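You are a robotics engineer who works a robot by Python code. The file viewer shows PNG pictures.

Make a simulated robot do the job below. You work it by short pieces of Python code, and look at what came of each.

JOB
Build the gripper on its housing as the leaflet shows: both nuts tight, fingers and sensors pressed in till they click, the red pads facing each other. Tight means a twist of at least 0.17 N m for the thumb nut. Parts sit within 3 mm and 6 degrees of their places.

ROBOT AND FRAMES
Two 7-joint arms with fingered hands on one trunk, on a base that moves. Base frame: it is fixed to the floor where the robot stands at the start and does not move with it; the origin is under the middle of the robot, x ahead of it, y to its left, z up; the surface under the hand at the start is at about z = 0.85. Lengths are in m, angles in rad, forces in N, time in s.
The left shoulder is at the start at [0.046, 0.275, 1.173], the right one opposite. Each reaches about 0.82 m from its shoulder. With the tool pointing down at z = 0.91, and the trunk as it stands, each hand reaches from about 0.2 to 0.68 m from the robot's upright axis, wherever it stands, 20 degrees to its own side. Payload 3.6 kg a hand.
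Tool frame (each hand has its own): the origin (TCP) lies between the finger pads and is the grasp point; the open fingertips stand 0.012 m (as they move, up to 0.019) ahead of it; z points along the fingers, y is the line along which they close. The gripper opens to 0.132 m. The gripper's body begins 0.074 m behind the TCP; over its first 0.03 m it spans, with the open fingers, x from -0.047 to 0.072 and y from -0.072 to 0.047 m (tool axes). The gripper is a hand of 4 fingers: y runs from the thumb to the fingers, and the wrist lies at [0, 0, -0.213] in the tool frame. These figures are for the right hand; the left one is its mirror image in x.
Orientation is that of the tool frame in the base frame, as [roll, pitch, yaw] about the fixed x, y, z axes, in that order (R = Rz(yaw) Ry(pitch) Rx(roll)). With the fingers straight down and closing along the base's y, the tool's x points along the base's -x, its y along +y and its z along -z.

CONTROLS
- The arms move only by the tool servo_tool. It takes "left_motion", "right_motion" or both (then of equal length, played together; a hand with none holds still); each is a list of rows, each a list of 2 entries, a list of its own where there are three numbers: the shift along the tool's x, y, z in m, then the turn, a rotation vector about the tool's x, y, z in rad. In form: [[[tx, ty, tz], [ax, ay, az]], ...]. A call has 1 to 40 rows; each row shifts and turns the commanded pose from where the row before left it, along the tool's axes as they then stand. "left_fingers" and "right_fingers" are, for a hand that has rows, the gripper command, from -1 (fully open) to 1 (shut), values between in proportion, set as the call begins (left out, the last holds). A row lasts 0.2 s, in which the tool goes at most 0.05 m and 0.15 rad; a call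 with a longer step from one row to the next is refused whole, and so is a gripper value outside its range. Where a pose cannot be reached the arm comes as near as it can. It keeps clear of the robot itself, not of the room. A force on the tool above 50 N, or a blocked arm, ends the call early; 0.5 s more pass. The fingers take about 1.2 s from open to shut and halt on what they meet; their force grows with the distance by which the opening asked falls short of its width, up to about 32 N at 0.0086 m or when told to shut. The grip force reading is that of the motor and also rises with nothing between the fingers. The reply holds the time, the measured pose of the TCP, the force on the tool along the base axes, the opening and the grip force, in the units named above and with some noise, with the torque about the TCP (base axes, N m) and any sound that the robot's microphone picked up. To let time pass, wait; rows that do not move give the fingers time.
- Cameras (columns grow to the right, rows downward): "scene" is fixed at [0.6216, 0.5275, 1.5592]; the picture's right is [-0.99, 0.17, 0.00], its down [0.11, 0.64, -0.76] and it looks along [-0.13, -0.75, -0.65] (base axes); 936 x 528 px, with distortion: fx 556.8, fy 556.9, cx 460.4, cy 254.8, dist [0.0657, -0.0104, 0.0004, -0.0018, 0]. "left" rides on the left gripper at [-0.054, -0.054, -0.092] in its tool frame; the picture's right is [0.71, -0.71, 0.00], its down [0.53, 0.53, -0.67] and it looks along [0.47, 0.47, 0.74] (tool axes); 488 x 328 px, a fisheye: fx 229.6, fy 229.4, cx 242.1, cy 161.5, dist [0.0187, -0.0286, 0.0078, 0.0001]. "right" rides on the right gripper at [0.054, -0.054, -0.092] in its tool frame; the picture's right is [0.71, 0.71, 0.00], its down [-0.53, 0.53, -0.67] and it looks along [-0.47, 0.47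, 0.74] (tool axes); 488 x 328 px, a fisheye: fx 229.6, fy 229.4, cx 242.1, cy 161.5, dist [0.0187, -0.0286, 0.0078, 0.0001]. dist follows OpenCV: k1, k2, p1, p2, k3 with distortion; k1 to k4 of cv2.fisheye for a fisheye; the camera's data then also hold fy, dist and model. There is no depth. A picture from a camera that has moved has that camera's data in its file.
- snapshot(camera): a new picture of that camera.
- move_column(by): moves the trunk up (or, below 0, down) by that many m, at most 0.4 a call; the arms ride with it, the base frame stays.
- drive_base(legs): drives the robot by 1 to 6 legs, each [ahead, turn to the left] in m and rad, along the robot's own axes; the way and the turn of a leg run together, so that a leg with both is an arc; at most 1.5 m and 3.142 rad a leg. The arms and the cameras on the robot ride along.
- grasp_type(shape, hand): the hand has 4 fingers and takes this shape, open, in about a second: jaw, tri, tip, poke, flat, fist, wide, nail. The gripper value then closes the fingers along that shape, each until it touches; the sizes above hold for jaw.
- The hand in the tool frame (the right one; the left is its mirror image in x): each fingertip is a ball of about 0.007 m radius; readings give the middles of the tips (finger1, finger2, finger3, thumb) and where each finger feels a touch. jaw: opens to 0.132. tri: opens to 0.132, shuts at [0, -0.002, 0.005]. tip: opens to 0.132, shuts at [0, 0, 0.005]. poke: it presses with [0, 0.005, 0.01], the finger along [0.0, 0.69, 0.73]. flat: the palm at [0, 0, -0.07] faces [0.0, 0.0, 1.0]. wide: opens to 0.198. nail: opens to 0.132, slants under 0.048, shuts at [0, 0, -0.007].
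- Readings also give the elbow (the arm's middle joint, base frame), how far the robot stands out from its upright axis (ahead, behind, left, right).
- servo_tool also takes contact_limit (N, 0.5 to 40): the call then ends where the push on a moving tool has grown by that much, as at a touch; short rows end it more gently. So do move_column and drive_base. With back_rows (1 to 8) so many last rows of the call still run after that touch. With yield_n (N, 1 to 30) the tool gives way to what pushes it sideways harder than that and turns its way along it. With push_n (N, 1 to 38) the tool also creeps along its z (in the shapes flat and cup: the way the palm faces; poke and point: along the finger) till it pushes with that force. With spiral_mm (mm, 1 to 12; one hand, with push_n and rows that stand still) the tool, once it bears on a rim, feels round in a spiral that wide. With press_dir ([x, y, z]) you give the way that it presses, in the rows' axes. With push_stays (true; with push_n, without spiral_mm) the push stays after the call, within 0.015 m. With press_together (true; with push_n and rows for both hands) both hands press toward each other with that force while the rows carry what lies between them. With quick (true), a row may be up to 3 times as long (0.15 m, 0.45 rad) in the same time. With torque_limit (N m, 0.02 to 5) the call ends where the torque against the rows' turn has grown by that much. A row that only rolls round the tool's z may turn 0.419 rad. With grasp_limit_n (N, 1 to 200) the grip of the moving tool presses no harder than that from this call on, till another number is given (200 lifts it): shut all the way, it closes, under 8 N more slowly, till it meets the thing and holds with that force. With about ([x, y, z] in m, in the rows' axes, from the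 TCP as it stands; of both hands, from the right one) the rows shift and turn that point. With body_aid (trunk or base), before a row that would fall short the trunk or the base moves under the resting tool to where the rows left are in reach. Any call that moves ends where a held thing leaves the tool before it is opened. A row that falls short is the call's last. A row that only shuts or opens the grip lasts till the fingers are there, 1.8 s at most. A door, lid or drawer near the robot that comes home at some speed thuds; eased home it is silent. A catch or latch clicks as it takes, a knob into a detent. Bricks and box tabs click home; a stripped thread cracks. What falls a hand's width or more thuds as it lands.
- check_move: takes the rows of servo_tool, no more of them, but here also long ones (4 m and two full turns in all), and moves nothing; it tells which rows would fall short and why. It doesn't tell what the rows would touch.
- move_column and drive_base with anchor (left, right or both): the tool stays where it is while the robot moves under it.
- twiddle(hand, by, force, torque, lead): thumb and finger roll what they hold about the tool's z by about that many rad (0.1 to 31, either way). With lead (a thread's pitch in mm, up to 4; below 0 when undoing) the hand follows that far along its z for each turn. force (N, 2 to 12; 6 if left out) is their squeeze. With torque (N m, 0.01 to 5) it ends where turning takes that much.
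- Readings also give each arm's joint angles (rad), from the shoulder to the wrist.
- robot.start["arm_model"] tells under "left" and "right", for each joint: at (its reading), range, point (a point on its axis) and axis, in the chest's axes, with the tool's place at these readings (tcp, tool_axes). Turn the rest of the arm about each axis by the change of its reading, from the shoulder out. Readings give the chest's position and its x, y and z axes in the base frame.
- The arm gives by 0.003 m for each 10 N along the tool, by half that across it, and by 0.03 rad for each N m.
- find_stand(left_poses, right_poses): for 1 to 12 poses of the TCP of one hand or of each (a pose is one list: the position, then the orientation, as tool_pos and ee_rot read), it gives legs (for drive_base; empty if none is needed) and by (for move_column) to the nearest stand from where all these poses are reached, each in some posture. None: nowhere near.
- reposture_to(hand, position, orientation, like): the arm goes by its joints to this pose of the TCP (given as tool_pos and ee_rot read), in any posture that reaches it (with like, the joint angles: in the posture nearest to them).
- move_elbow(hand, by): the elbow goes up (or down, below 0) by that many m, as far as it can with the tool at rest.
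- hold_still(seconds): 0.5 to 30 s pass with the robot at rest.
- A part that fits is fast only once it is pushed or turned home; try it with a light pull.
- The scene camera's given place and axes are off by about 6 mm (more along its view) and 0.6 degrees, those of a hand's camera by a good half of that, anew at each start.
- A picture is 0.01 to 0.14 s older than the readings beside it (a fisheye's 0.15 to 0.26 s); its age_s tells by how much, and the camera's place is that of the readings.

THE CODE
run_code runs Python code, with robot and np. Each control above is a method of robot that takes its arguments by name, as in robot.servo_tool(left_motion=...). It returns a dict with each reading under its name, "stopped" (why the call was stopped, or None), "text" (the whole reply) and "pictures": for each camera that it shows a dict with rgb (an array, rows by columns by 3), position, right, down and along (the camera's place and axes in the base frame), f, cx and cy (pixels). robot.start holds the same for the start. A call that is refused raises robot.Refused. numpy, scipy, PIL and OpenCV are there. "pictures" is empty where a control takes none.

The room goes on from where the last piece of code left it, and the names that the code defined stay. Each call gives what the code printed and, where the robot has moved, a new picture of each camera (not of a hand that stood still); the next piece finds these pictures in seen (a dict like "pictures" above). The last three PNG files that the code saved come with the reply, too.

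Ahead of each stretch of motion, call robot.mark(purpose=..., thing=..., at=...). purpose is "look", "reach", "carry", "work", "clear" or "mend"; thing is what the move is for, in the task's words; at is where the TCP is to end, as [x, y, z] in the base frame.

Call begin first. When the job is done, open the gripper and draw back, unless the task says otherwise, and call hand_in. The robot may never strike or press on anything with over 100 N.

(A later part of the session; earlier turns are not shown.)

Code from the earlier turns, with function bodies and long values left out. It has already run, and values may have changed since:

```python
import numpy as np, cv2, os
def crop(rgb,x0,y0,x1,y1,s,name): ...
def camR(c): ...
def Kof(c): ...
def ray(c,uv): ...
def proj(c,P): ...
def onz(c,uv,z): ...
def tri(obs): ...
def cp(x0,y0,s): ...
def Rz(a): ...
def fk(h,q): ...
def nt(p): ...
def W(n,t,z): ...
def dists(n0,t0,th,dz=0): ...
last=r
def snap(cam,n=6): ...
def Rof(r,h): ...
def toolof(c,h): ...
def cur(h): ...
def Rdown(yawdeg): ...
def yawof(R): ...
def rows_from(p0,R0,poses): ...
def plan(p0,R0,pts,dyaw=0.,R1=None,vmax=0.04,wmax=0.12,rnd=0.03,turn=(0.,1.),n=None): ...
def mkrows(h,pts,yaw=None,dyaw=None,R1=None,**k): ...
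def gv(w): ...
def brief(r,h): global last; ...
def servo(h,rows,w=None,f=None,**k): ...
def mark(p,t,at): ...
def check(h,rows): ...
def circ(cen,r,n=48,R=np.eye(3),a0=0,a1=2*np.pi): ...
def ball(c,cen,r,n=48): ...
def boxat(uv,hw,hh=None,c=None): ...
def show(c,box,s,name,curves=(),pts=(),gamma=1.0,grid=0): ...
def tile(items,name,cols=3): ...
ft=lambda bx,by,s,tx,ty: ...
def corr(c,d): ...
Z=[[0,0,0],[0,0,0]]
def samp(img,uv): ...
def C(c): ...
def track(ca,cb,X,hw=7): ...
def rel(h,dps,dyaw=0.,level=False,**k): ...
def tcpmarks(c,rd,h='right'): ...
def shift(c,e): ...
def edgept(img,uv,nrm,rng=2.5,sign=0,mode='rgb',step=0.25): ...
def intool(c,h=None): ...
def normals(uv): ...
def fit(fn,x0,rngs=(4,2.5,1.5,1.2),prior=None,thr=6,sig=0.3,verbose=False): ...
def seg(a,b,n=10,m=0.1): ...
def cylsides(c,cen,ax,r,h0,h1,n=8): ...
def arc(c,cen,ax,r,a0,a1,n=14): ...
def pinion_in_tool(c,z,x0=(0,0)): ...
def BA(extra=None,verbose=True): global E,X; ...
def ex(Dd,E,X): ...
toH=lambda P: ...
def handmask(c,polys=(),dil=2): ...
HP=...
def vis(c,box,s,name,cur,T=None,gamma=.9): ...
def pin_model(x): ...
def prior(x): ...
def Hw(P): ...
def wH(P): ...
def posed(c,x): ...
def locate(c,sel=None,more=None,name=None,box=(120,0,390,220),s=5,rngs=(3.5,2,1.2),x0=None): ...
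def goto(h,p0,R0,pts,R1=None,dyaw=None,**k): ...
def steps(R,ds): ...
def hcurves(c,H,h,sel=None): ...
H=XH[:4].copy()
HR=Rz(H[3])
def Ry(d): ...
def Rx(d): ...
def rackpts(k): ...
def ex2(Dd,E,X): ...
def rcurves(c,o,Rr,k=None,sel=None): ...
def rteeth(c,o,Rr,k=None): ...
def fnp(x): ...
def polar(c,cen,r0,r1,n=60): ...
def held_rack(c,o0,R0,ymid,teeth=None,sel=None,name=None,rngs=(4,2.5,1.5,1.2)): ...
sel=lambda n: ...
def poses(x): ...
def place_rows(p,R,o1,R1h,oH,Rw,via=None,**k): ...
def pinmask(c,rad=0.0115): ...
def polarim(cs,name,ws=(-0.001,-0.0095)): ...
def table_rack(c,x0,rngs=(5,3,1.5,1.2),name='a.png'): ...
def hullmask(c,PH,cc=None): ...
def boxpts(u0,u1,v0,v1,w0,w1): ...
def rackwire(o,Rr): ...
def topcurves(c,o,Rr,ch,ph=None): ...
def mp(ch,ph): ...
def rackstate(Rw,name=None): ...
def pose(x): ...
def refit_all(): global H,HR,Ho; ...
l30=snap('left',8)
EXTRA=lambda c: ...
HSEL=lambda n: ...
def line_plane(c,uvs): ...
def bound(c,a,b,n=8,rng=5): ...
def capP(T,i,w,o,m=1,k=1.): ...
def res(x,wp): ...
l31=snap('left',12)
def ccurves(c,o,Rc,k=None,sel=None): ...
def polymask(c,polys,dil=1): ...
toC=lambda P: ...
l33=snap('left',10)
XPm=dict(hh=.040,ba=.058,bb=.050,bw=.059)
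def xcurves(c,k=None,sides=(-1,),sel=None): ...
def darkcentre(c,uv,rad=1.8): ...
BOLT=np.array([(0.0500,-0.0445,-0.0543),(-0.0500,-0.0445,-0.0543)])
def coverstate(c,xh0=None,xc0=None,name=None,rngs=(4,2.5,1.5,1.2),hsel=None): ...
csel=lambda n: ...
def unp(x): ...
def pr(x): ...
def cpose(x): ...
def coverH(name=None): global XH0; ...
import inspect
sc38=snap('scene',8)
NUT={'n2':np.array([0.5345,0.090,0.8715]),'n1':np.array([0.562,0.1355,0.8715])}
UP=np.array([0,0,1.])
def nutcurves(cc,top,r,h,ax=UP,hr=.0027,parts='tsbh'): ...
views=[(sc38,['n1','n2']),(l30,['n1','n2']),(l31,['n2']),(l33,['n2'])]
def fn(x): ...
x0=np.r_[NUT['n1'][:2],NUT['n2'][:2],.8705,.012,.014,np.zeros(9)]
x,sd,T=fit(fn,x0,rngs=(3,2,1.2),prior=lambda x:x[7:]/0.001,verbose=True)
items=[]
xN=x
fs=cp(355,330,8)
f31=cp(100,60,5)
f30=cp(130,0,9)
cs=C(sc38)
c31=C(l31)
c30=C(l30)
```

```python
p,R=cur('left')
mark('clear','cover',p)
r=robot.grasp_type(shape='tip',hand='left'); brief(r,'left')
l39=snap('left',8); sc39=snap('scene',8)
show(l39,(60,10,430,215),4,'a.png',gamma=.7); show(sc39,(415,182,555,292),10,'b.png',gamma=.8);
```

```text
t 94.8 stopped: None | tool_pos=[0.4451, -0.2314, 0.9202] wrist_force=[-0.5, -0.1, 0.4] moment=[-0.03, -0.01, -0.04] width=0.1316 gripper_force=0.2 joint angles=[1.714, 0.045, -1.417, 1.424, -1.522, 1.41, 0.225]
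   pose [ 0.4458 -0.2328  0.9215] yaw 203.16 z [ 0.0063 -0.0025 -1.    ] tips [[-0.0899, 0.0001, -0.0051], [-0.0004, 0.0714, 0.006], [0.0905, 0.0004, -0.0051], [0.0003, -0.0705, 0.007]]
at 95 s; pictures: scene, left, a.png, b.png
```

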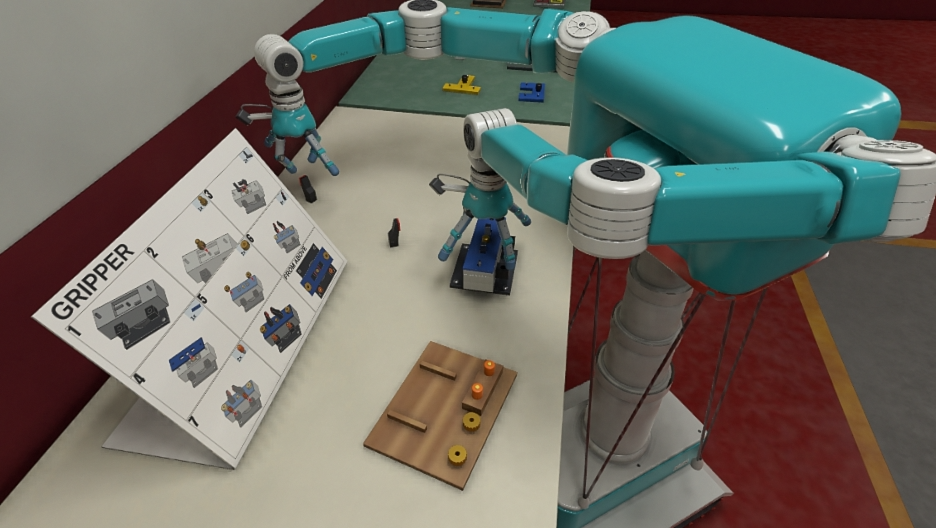

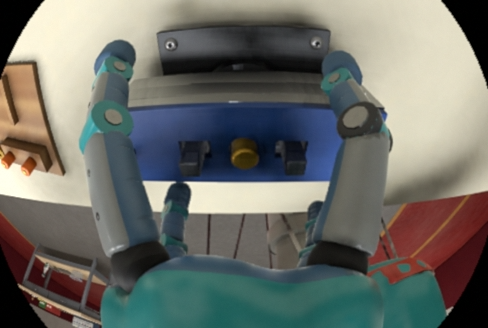

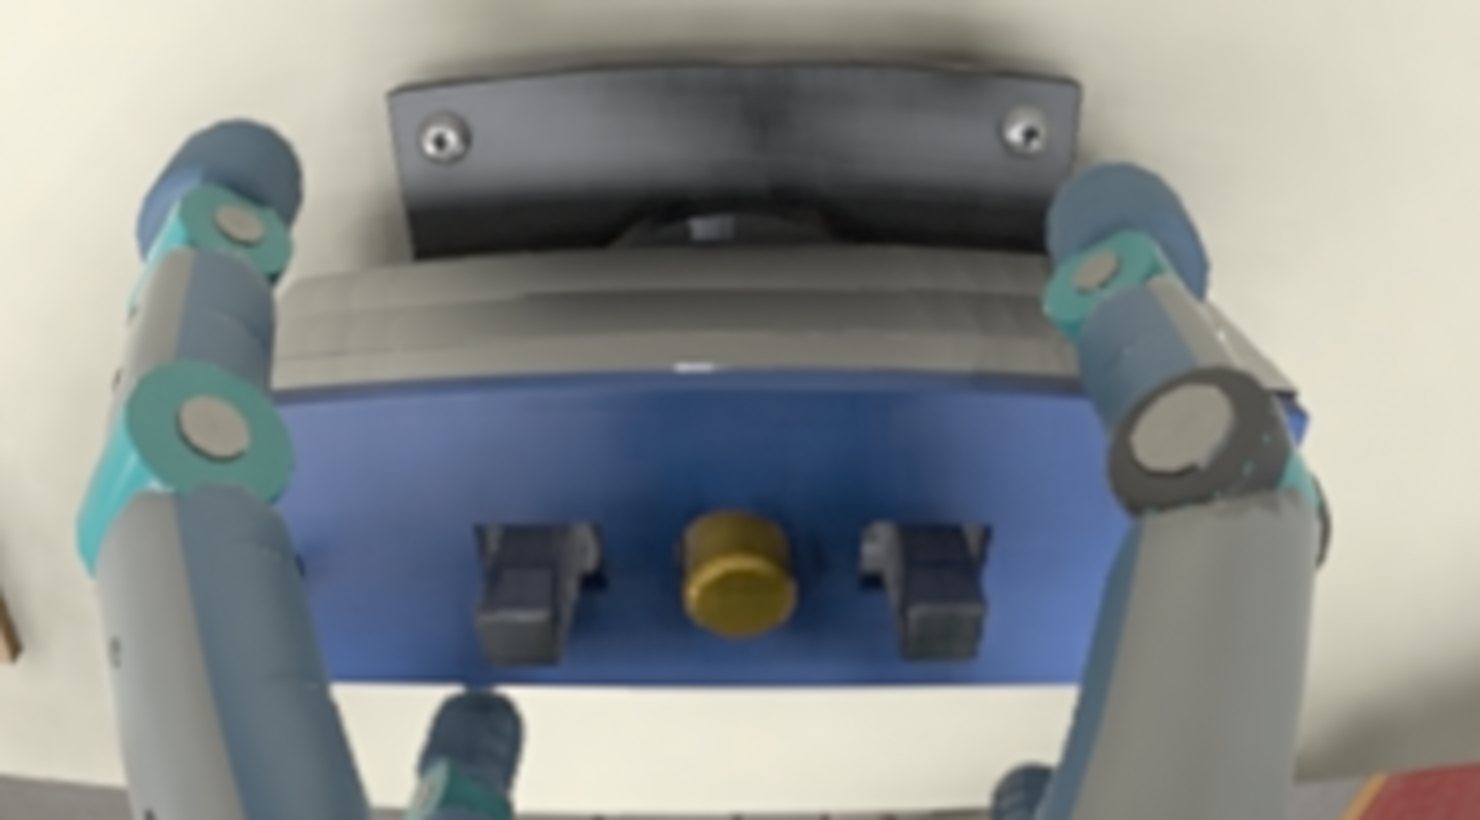

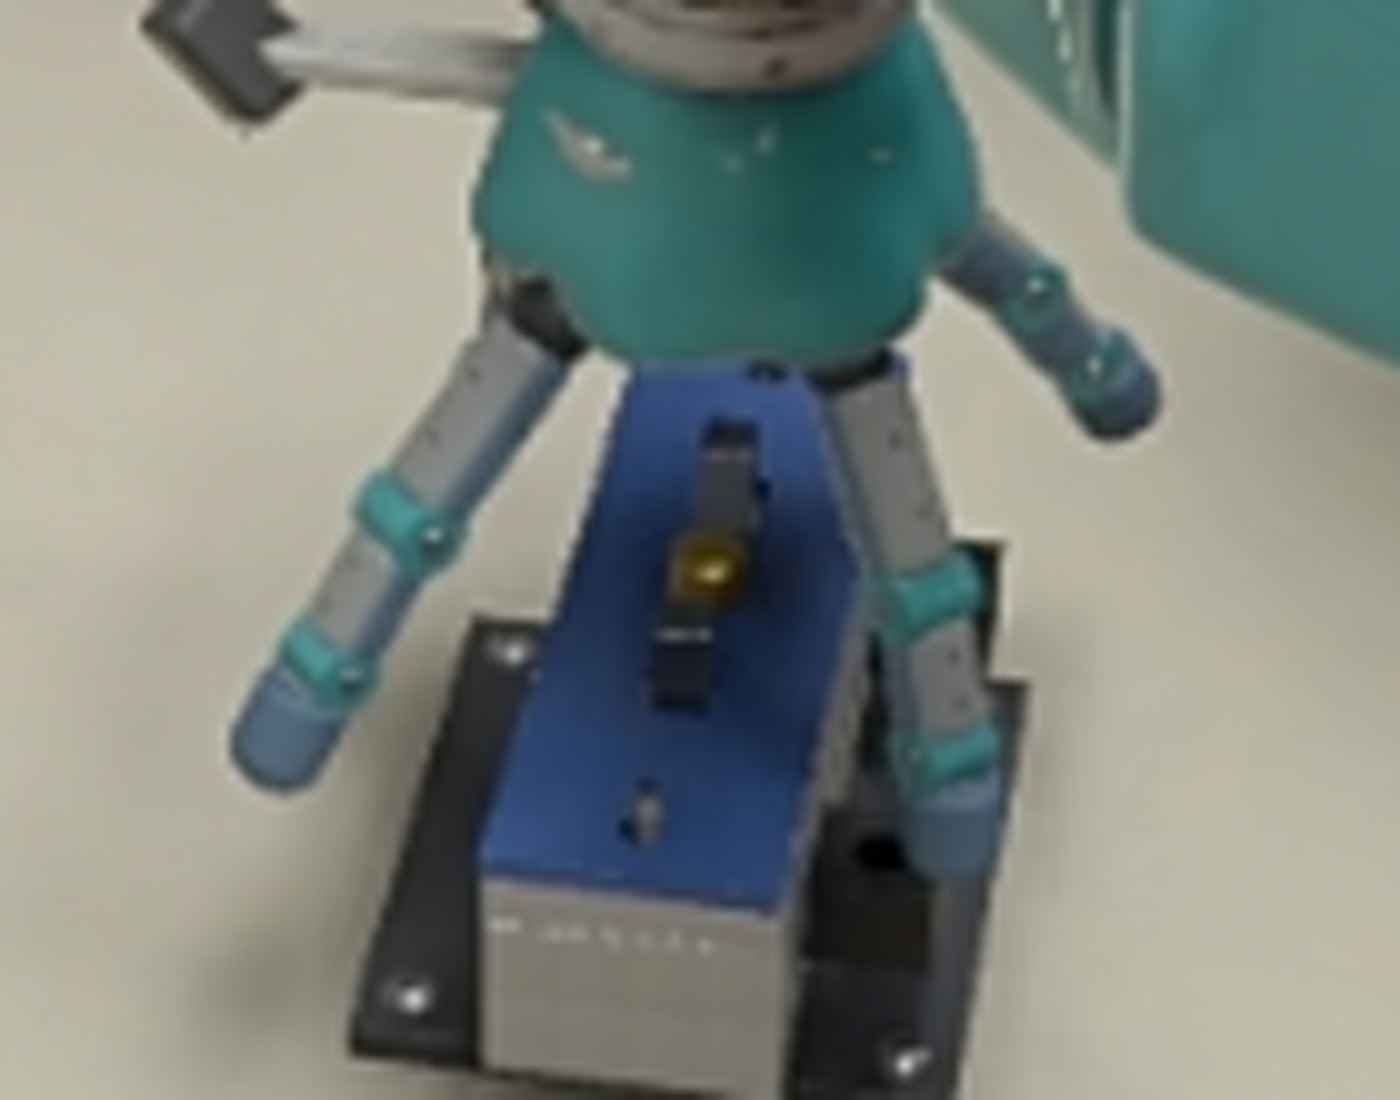

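```python
p,R=cur('left')
N1=np.array([0.5620,0.1363,0.8714]); N2=np.array([0.5343,0.0904,0.8714])
tg=N1+[0,0,.026]
mark('reach','thumb nut',N1+[0,0,.001])
rows=goto('left',p,R,[p+[0,0,.06],np.r_[tg[:2],0.965],tg],Rdown(203.8),rnd=0.035,vmax=0.045)
check('left',rows)
r=servo('left',rows+[Z,Z],w=0.038)
l40=snap('left',8); sc40=snap('scene',8)
show(l40,(140,40,350,220),7,'a.png',gamma=.8); show(sc40,(415,182,555,312),10,'b.png',gamma=.8);
```

```text
13 rows: every row is in reach
left fingertips at the last pose, as now bent (base frame): [[0.644, 0.174, 0.902], [0.533, 0.203, 0.891], [0.479, 0.101, 0.902], [0.59, 0.073, 0.891]]
t 98.3 stopped: None | tool_pos=[0.562, 0.1367, 0.898] wrist_force=[0.1, -0.3, -0.5] moment=[0.03, 0.02, -0.02] width=0.0387 gripper_force=0.1 joint angles=[1.445, 0.707, -1.401, 1.262, -1.541, 1.403, -0.635]
   > left joints allow a turn about the tool's z of: [2.269, -3.665]
   pose [0.5638 0.1358 0.8962] yaw 203.67 z [ 0.0034  0.0013 -1.    ] tips [[-0.0904, 0.0003, -0.0053], [0.0005, 0.0261, 0.0044], [0.0965, 0.0, -0.0101], [0.0009, -0.0264, 0.0051]]
at 98 s; pictures: scene, left, a.png, b.png
```

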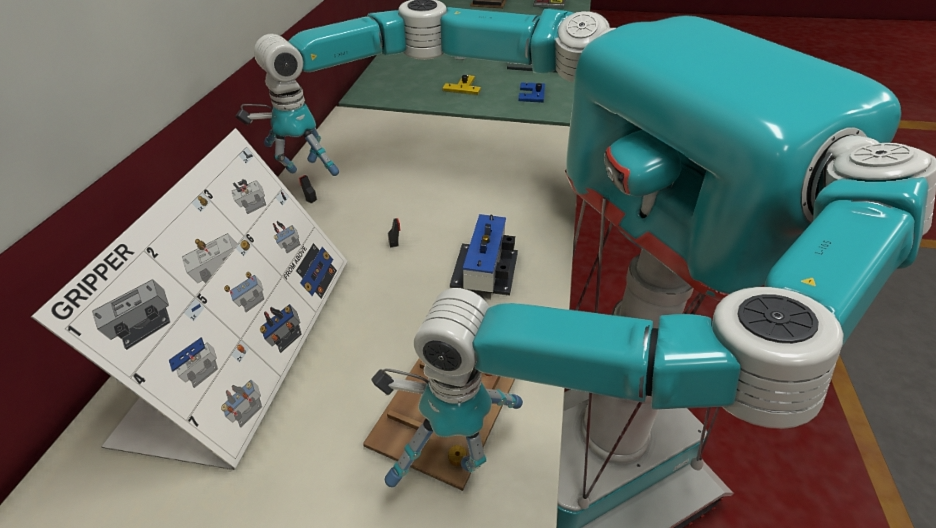

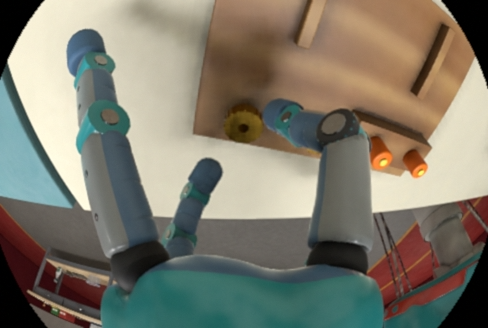

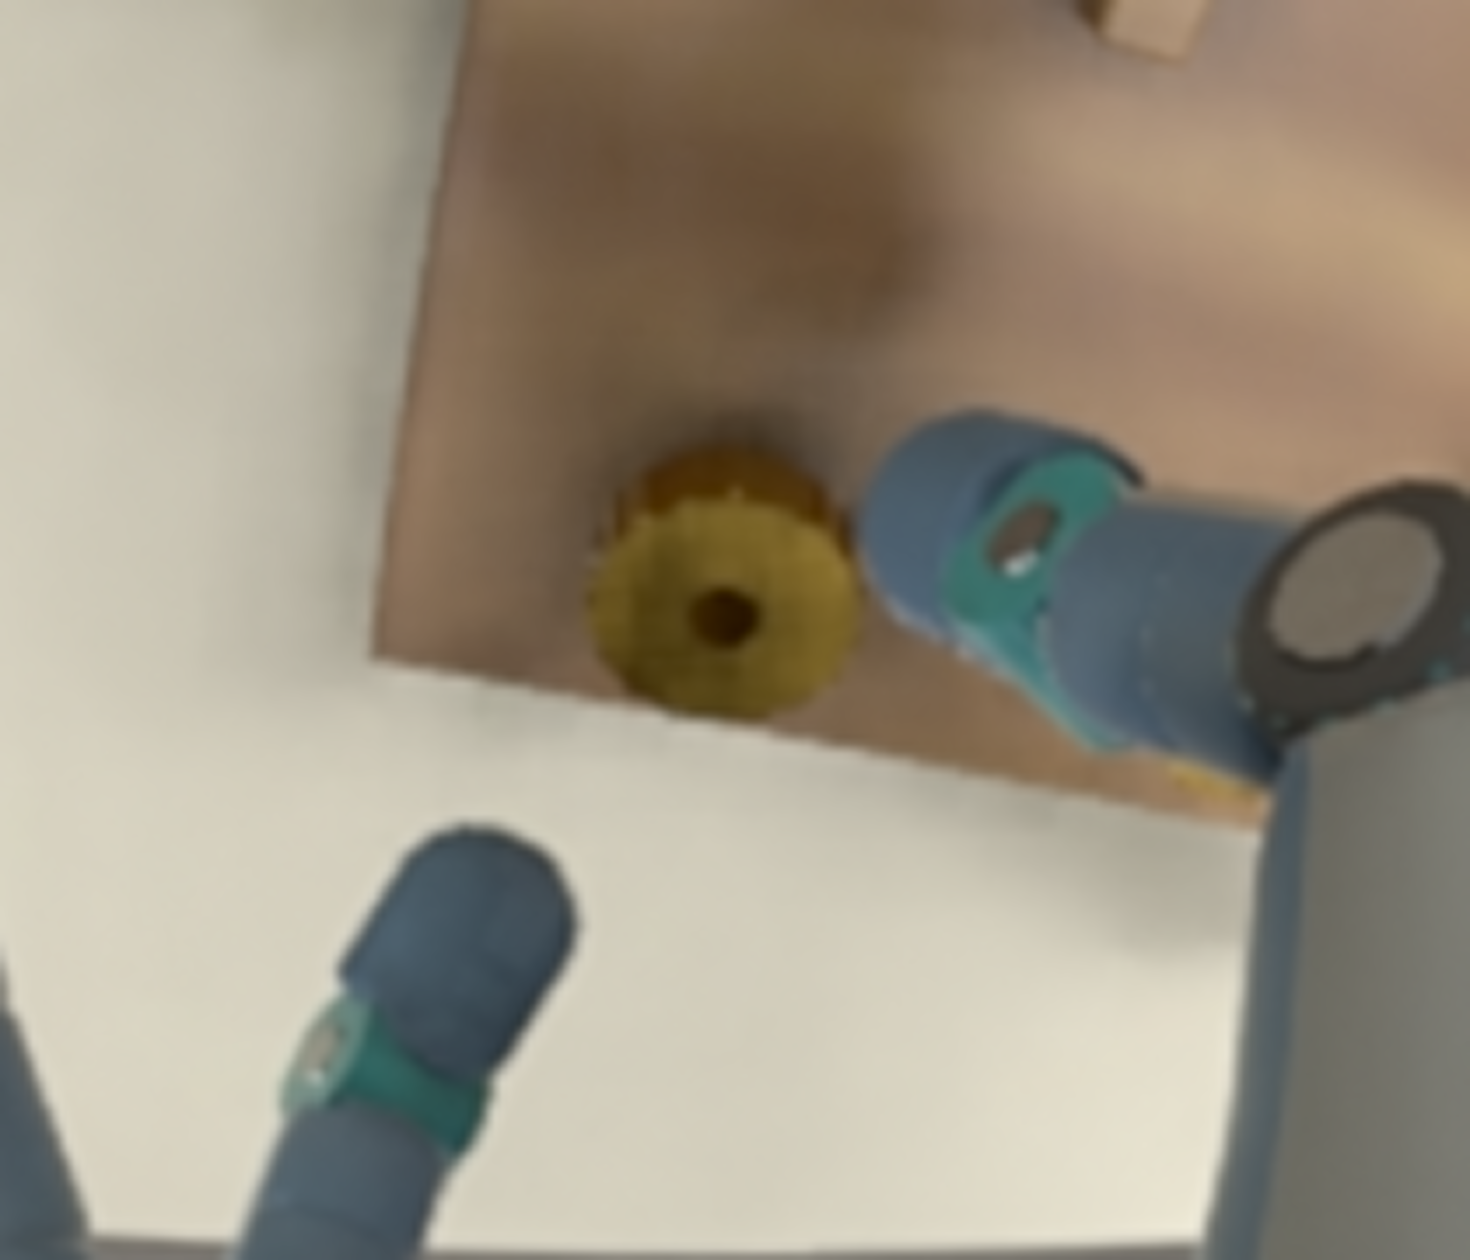

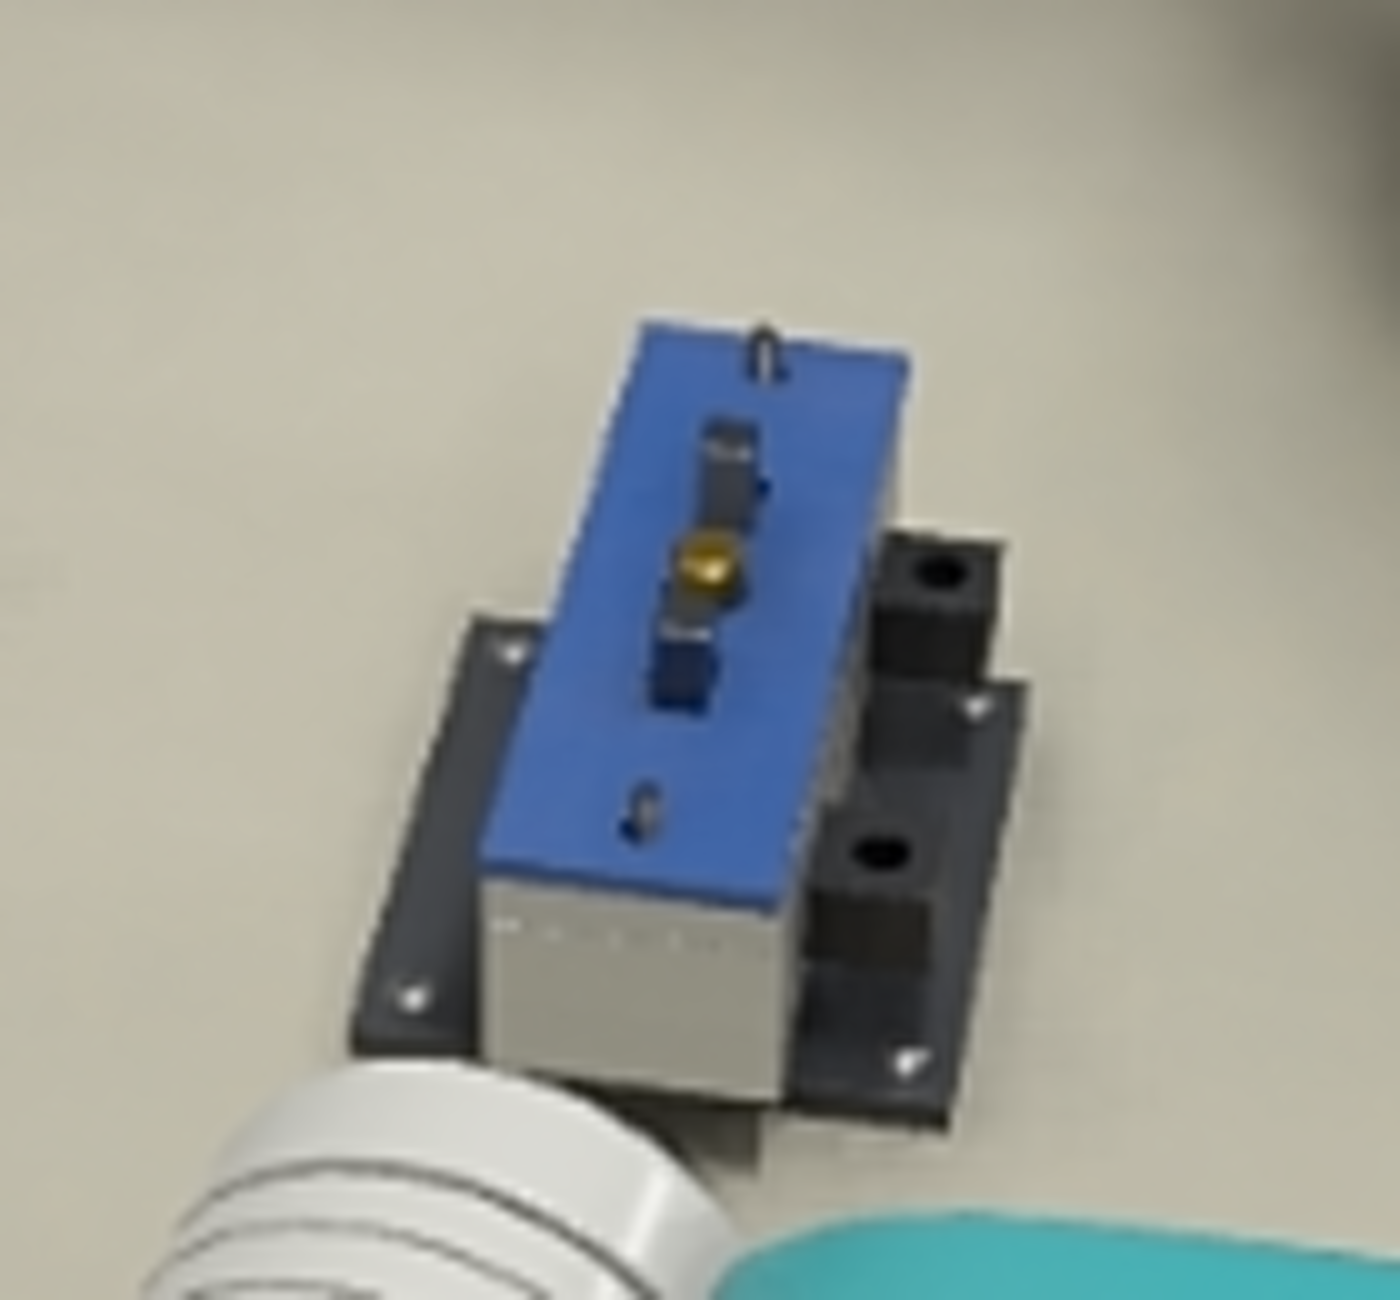

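```python
NR,NH=.0121,.010
def nut_tool(c,x0,name=None,parts='tsbh',zprior=None,polys=(),rfree=False):
    """nut top centre in the tool frame (axis: tool z + small tilt)"""
    ct=intool(c); handmask(c,polys,dil=1)
    def fn(x):
        ax=np.array([x[3],x[4],-1.]); ax/=np.linalg.norm(ax)
        return [(c,uv,o) for uv,o in nutcurves(ct,x[:3],x[5],NH,ax,parts=parts)]
    pr=lambda x:np.r_[x[3:5]/0.02,(x[5]-NR)/(0.001 if rfree else 0.00005),((x[2]-zprior[0])/zprior[1] if zprior else 0)]
    x,sd,T=fit(fn,np.r_[x0,0,0,NR],rngs=(4,2.5,1.5,1.2),prior=pr,verbose=True)
    print('nut top in tool mm',np.round(x[:3]*1000,2),'tilt deg',np.round(np.degrees(x[3:5]),1),'r',round(x[5]*1000,2),'sd',np.round(sd*1000,2))
    if name:
        uv=proj(ct,x[:3]); vis(c,(int(uv[0])-55,int(uv[1])-50,int(uv[0])+55,int(uv[1])+50),10,name,[u for _,u,_ in fn(x)],T,gamma=.7)
    return x
p,R=toolof(l40,'left'); print(p,R.T@(N1-p))
x=nut_tool(l40,R.T@(N1-p),'a.png')
x=nut_tool(l40,R.T@(N1-p),None,zprior=(p[2]-.8714,.0003),rfree=True)
cc=C(l40); f=cp(140,40,7)
h_=darkcentre(l40,f(724,616),5); print(h_,onz(cc,h_,.8714),onz(cc,f(371,658),.857))
# fingertips in the picture, as a check of the camera
ct=intool(l40); tp=np.array(last['left_fingertips'])
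show(l40,(140,40,350,220),7,'b.png',[proj(ct,ball(ct,t,.007)) for t in tp[[1,3]]],gamma=.8);
```

```text
[0.5638 0.1358 0.8962] [0.0015 0.0012 0.0248]
n 79 median|r| 0.43 rms 0.62
nut top in tool mm [ 1.25 -0.59 24.99] tilt deg [-0.6  0.8] r 12.09 sd [ 0.27  0.27  0.59 10.09  8.35  0.05]
n 78 median|r| 0.41 rms 0.62
nut top in tool mm [ 1.12 -0.73 24.73] tilt deg [-0.9  0.7] r 12.02 sd [ 0.15  0.15  0.3  10.24  8.49  0.05]
[244.0639 127.8777] [0.5627 0.1342 0.8714] [0.563  0.1735 0.857 ]
at 98 s; pictures: a.png, b.png
```

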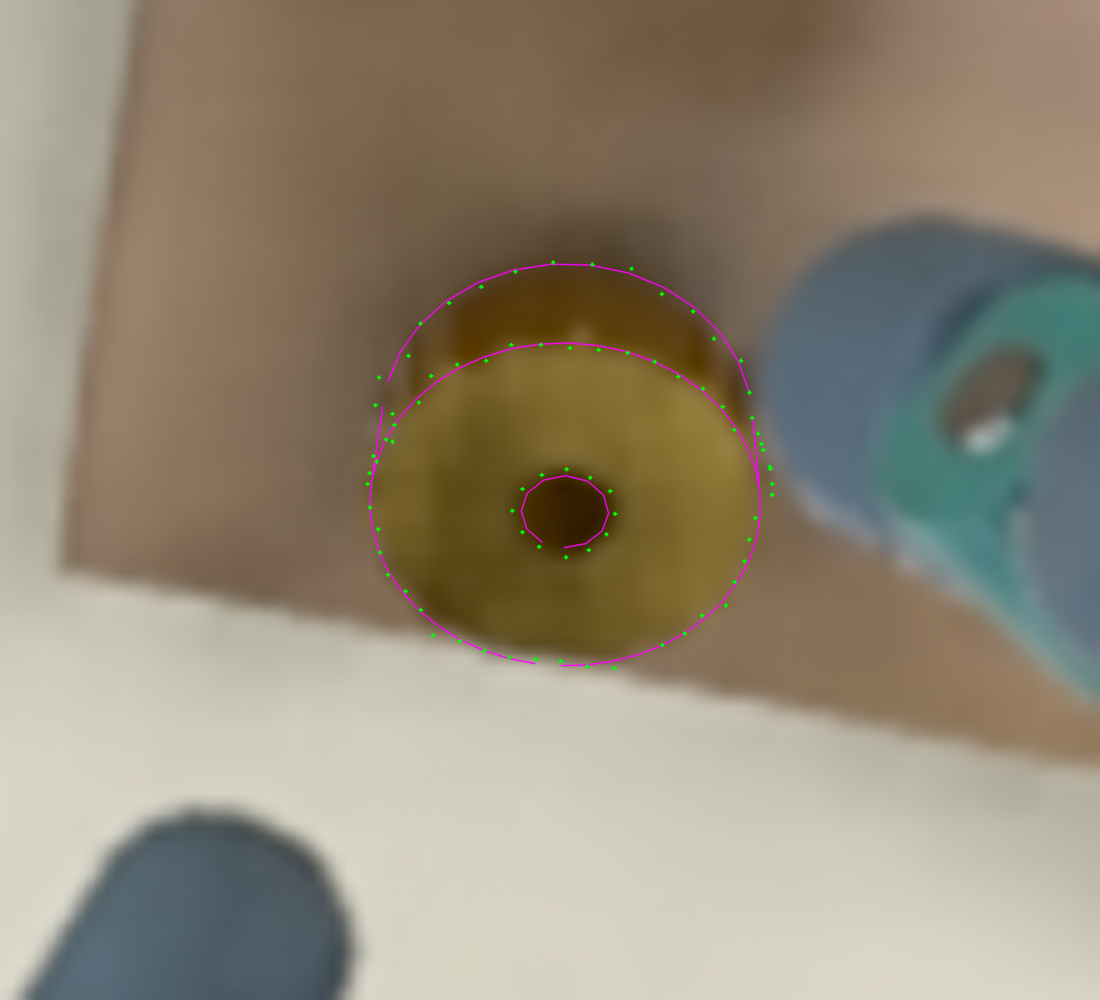

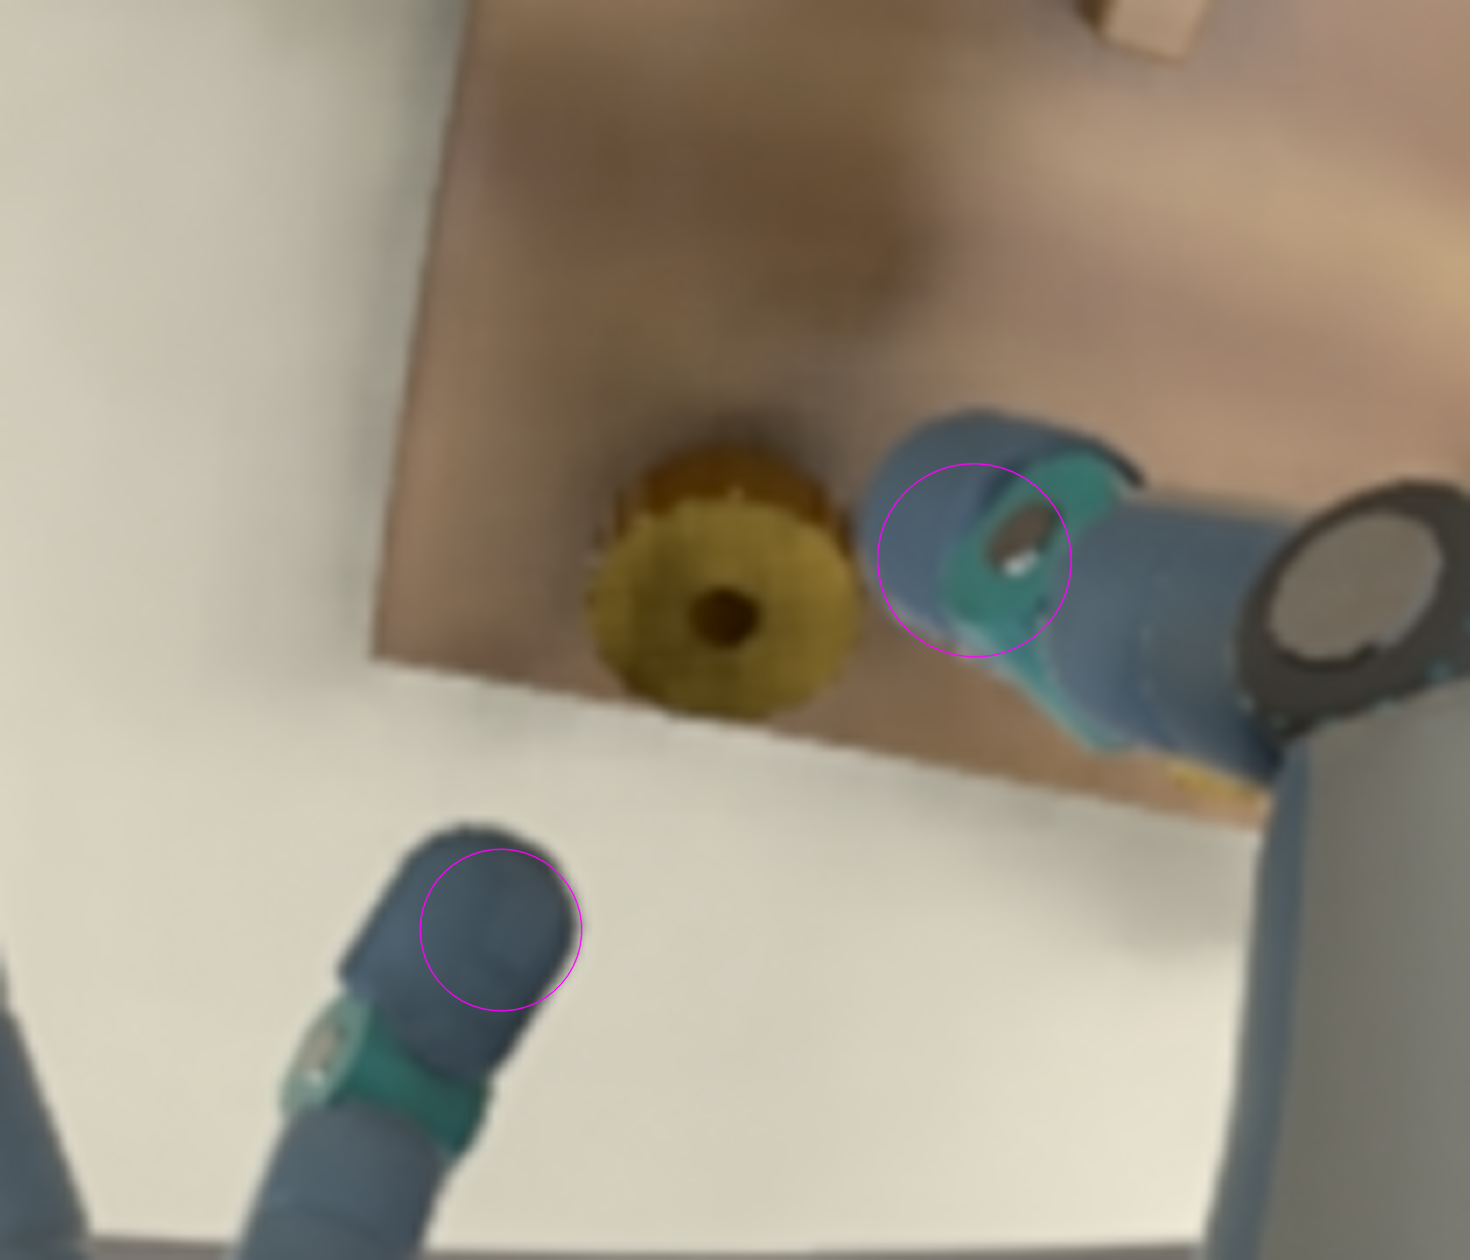

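```python
mark('reach','thumb nut',p+R@np.array([.0008,-.0005,.0242]))
rows=[[[.0008,-.0005,.006],[0,0,0]],[[0,0,.009],[0,0,0]],[[0,0,.006],[0,0,0]],[[0,0,.003],[0,0,0]]]
r=servo('left',rows+[Z,Z])
l41=snap('left',8)
x=nut_tool(l41,[0,0,.001],'a.png')
```

```text
t 99.6 stopped: None | tool_pos=[0.5606, 0.1383, 0.8729] wrist_force=[0.0, -1.0, 0.4] moment=[-0.02, -0.01, 0.0] width=0.0387 gripper_force=0.0 joint angles=[1.408, 0.689, -1.417, 1.251, -1.566, 1.365, -0.635]
   > left joints allow a turn about the tool's z of: [2.269, -3.665]
   pose [0.5616 0.1369 0.8726] yaw 203.65 z [ 0.0022  0.0028 -1.    ] tips [[-0.0894, 0.0006, -0.0031], [0.0005, 0.0261, 0.0044], [0.0965, 0.0, -0.0101], [0.0009, -0.0264, 0.0051]]
n 75 median|r| 0.35 rms 0.63
nut top in tool mm [ 0.64 -0.74  2.61] tilt deg [-0.8  1.6] r 12.1 sd [0.25 0.25 0.44 8.17 7.51 0.05]
at 100 s; pictures: scene, left, a.png
```

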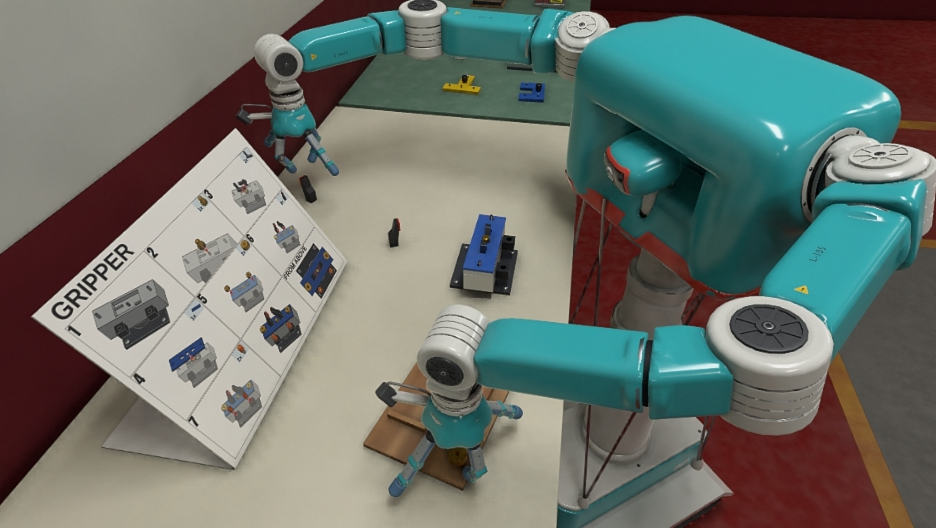

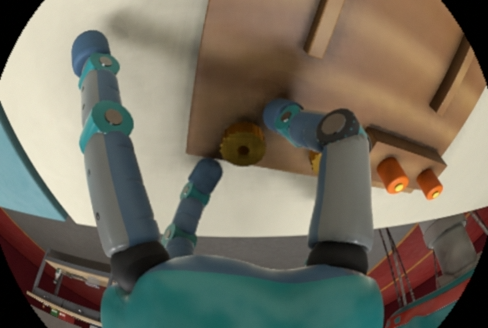

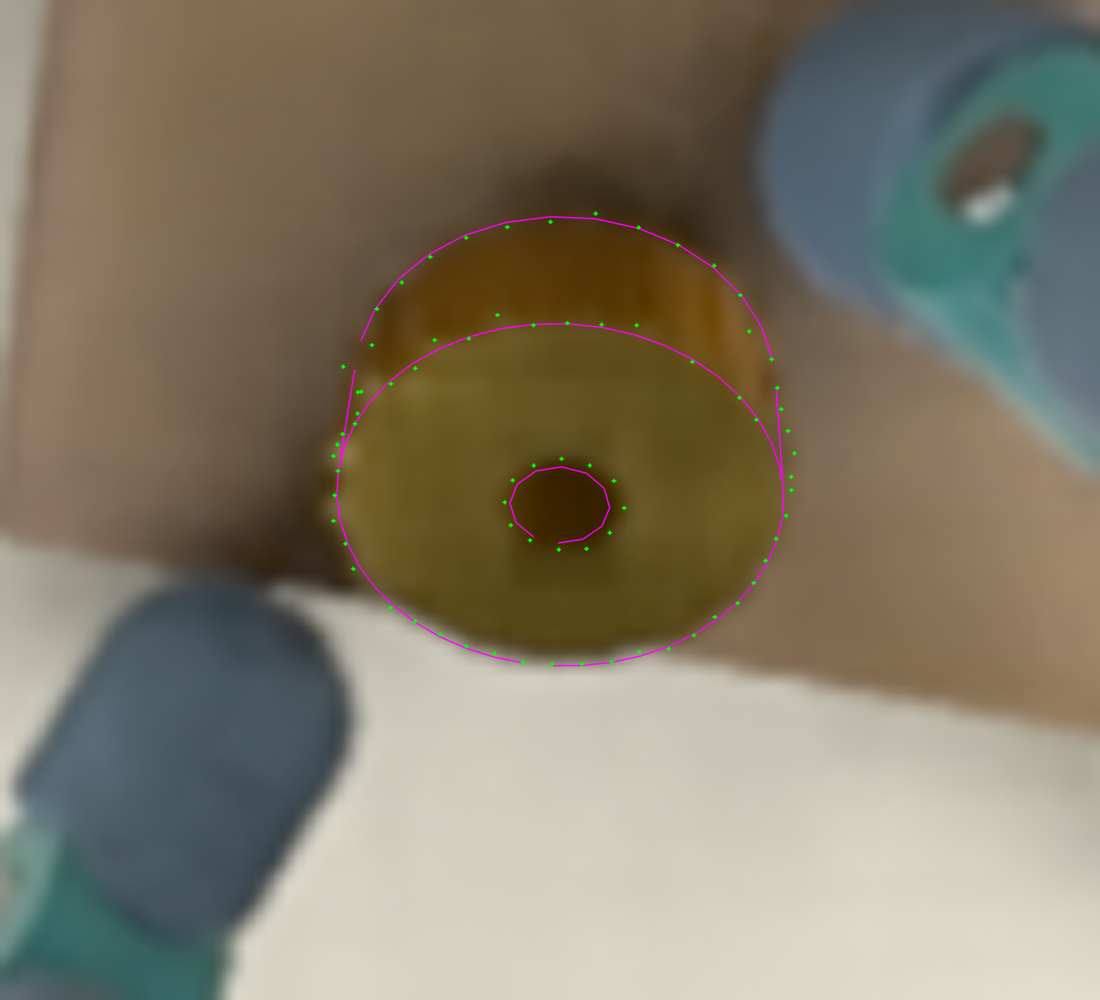

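```python
r=servo('left',[[[0,-.0003,.001],[0,0,0]],Z,Z,Z],f=1,grasp_limit_n=7)
l42=snap('left',8)
x=nut_tool(l42,[0,0,.001],'a.png')
```

```text
t 100.9 stopped: None | tool_pos=[0.5618, 0.1381, 0.8712] wrist_force=[0.2, -0.9, -0.1] moment=[0.02, 0.05, -0.04] width=0.0212 gripper_force=6.1 joint angles=[1.408, 0.688, -1.417, 1.248, -1.567, 1.363, -0.635]
   > left_touch: [-, [-0.0012, 0.0121, 0.0052], -, [0.0014, -0.0113, 0.005]]
   > left joints allow a turn about the tool's z of: [2.269, -3.665]
   pose [0.5632 0.1372 0.8705] yaw 203.64 z [ 0.0031  0.0011 -1.    ] tips [[-0.095, -0.0007, -0.0072], [-0.0005, 0.0161, 0.0051], [0.0937, 0.0003, -0.0082], [0.0002, -0.0164, 0.0049]]
n 66 median|r| 0.43 rms 0.59
nut top in tool mm [0.32 0.11 1.  ] tilt deg [-1.  1.] r 12.1 sd [0.28 0.29 0.48 8.87 9.13 0.05]
at 101 s; pictures: scene, left, a.png
```

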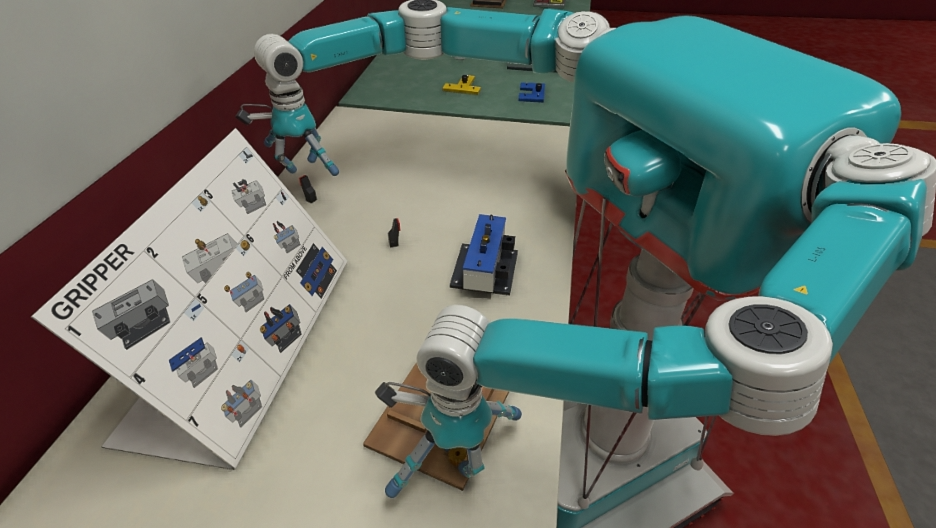

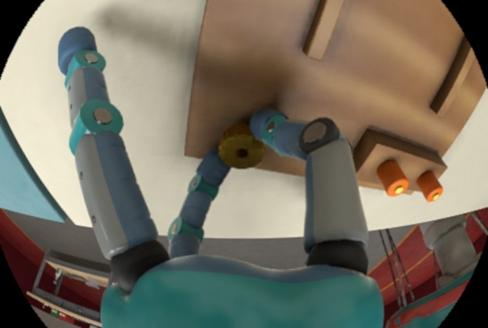

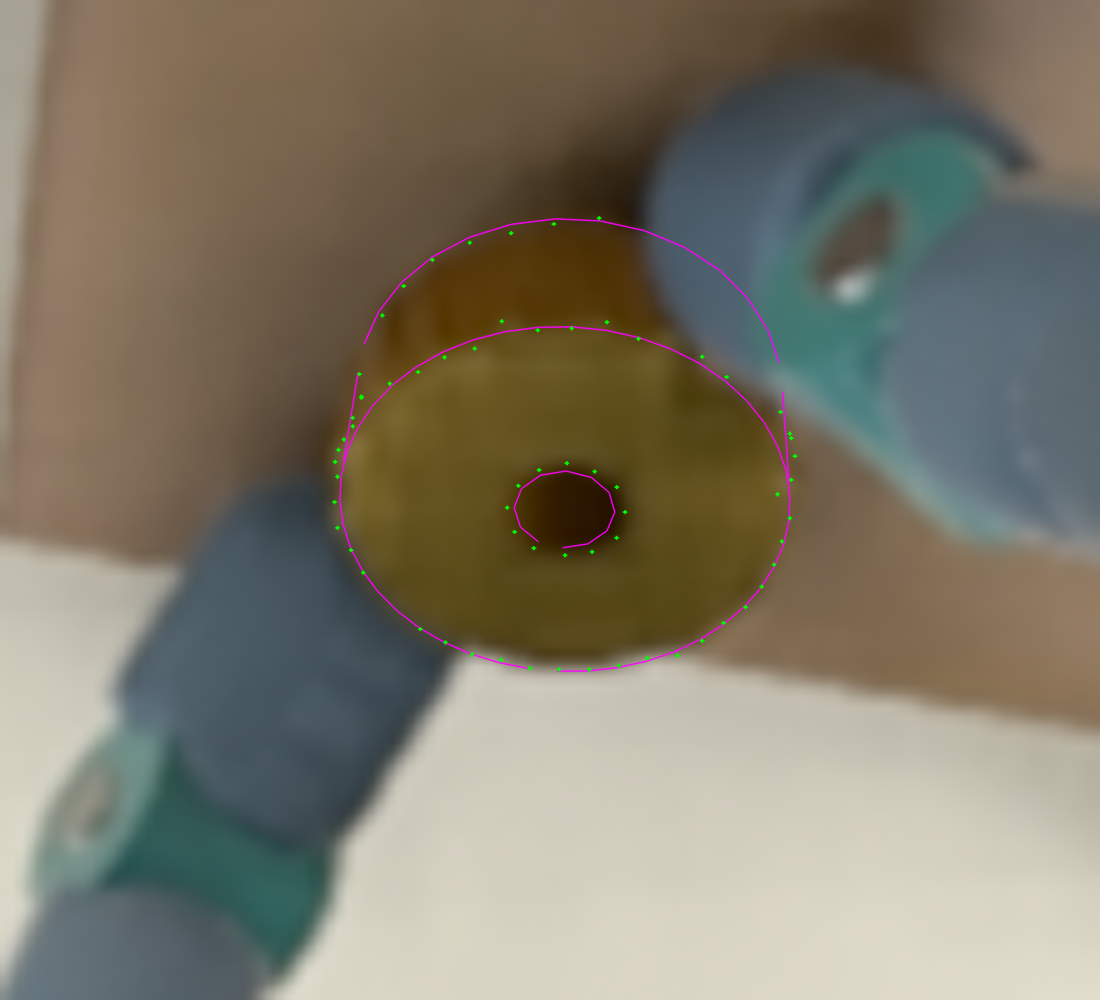

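```python
p,R=toolof(l42,'left'); NT=x[:3].copy()
LB=np.array([.0012,-.0007,0])
tg=Hw([-.066,0,.048])+LB
mark('carry','thumb nut',Hw([-.066,0,.026]))
rows=goto('left',p,R,[p+[0,0,.06],np.r_[tg[:2]+0.06*HR[:2,0],0.985],tg],Rdown(203.8),rnd=0.04,vmax=0.042)
check('left',rows)
r=servo('left',rows+[Z,Z],grasp_limit_n=9)
l43=snap('left',8); sc43=snap('scene',8)
x=nut_tool(l43,NT,None)
cc=C(l43)
show(l43,(60,10,380,215),5,'a.png',[uv for n,uv,o in hcurves(cc,H,HP,lambda n:n in('long-1','end1','end-1','stud1','stud-1'))+xcurves(cc)+ccurves(cc,Hw([0,0,.004]),HR)],gamma=.7); show(sc43,(425,152,565,282),10,'b.png',gamma=.8);
print([n for n,uv,o in hcurves(cc,H,HP)], BOLT, XPm)
```

```text
15 rows: left hand would fall short: row 13, 14, 15 (row 13: the arm would meet the robot's body; short by 0.02 m and 0.0 rad; the last pose is in reach with the trunk moved by -0.25 m; with body_aid the robot looks for a place from which the rows are in reach)
left fingertips at the last pose, as now bent (base frame): [[0.509, -0.258, 0.97], [0.416, -0.282, 0.959], [0.337, -0.335, 0.972], [0.429, -0.311, 0.959]]
t 104.0 stopped: None | tool_pos=[0.4392, -0.2484, 0.9776] wrist_force=[0.1, 0.8, -1.0] moment=[-0.04, 0.02, 0.03] width=0.021 gripper_force=4.4 joint angles=[1.805, 0.028, -1.307, 1.391, -1.449, 1.513, 0.243]
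   > left_touch: [-, [-0.0009, 0.0122, 0.0045], -, [0.0013, -0.0104, 0.0053]]
   > left hand out of reach, approached as far as the arm can: row 13 (row 13: the arm would meet the robot's body; short by 0.018 m and 0.0 rad)
   > left joints allow a turn about the tool's z of: [3.142, -0.524]
   pose [ 0.4397 -0.2506  0.979 ] yaw 203.73 z [-0.0037  0.0021 -1.    ] tips [[-0.0873, -0.0001, -0.0018], [0.0001, 0.0176, 0.0051], [0.0817, -0.0001, 0.0009], [0.0002, -0.0164, 0.0049]]
n 61 median|r| 0.3 rms 0.57
nut top in tool mm [-0.   -0.09 -0.06] tilt deg [2.  1.7] r 12.08 sd [0.29 0.3  0.5  7.2  8.95 0.05]
['long1', 'end1', 'pktop1', 'pkfloor1', 'pkend1', 'stud1', 'stud1', 'studbase1', 'sockv1', 'long-1', 'end-1', 'pkend-1', 'stud-1', 'stud-1', 'studbase-1', 'sockv-1', 'pin', 'pin', 'pinbase', 'ribbase1', 'ribtop1', 'ribbase-1', 'ribtop-1'] [[ 0.05   -0.0445 -0.0543]
 [-0.05   -0.0445 -0.0543]] {'hh': np.float64(0.043350325354984946), 'ba': np.float64(0.060406941368154395), 'bb': 0.05, 'bw': 0.059}
at 104 s; pictures: scene, left, a.png, b.png
```

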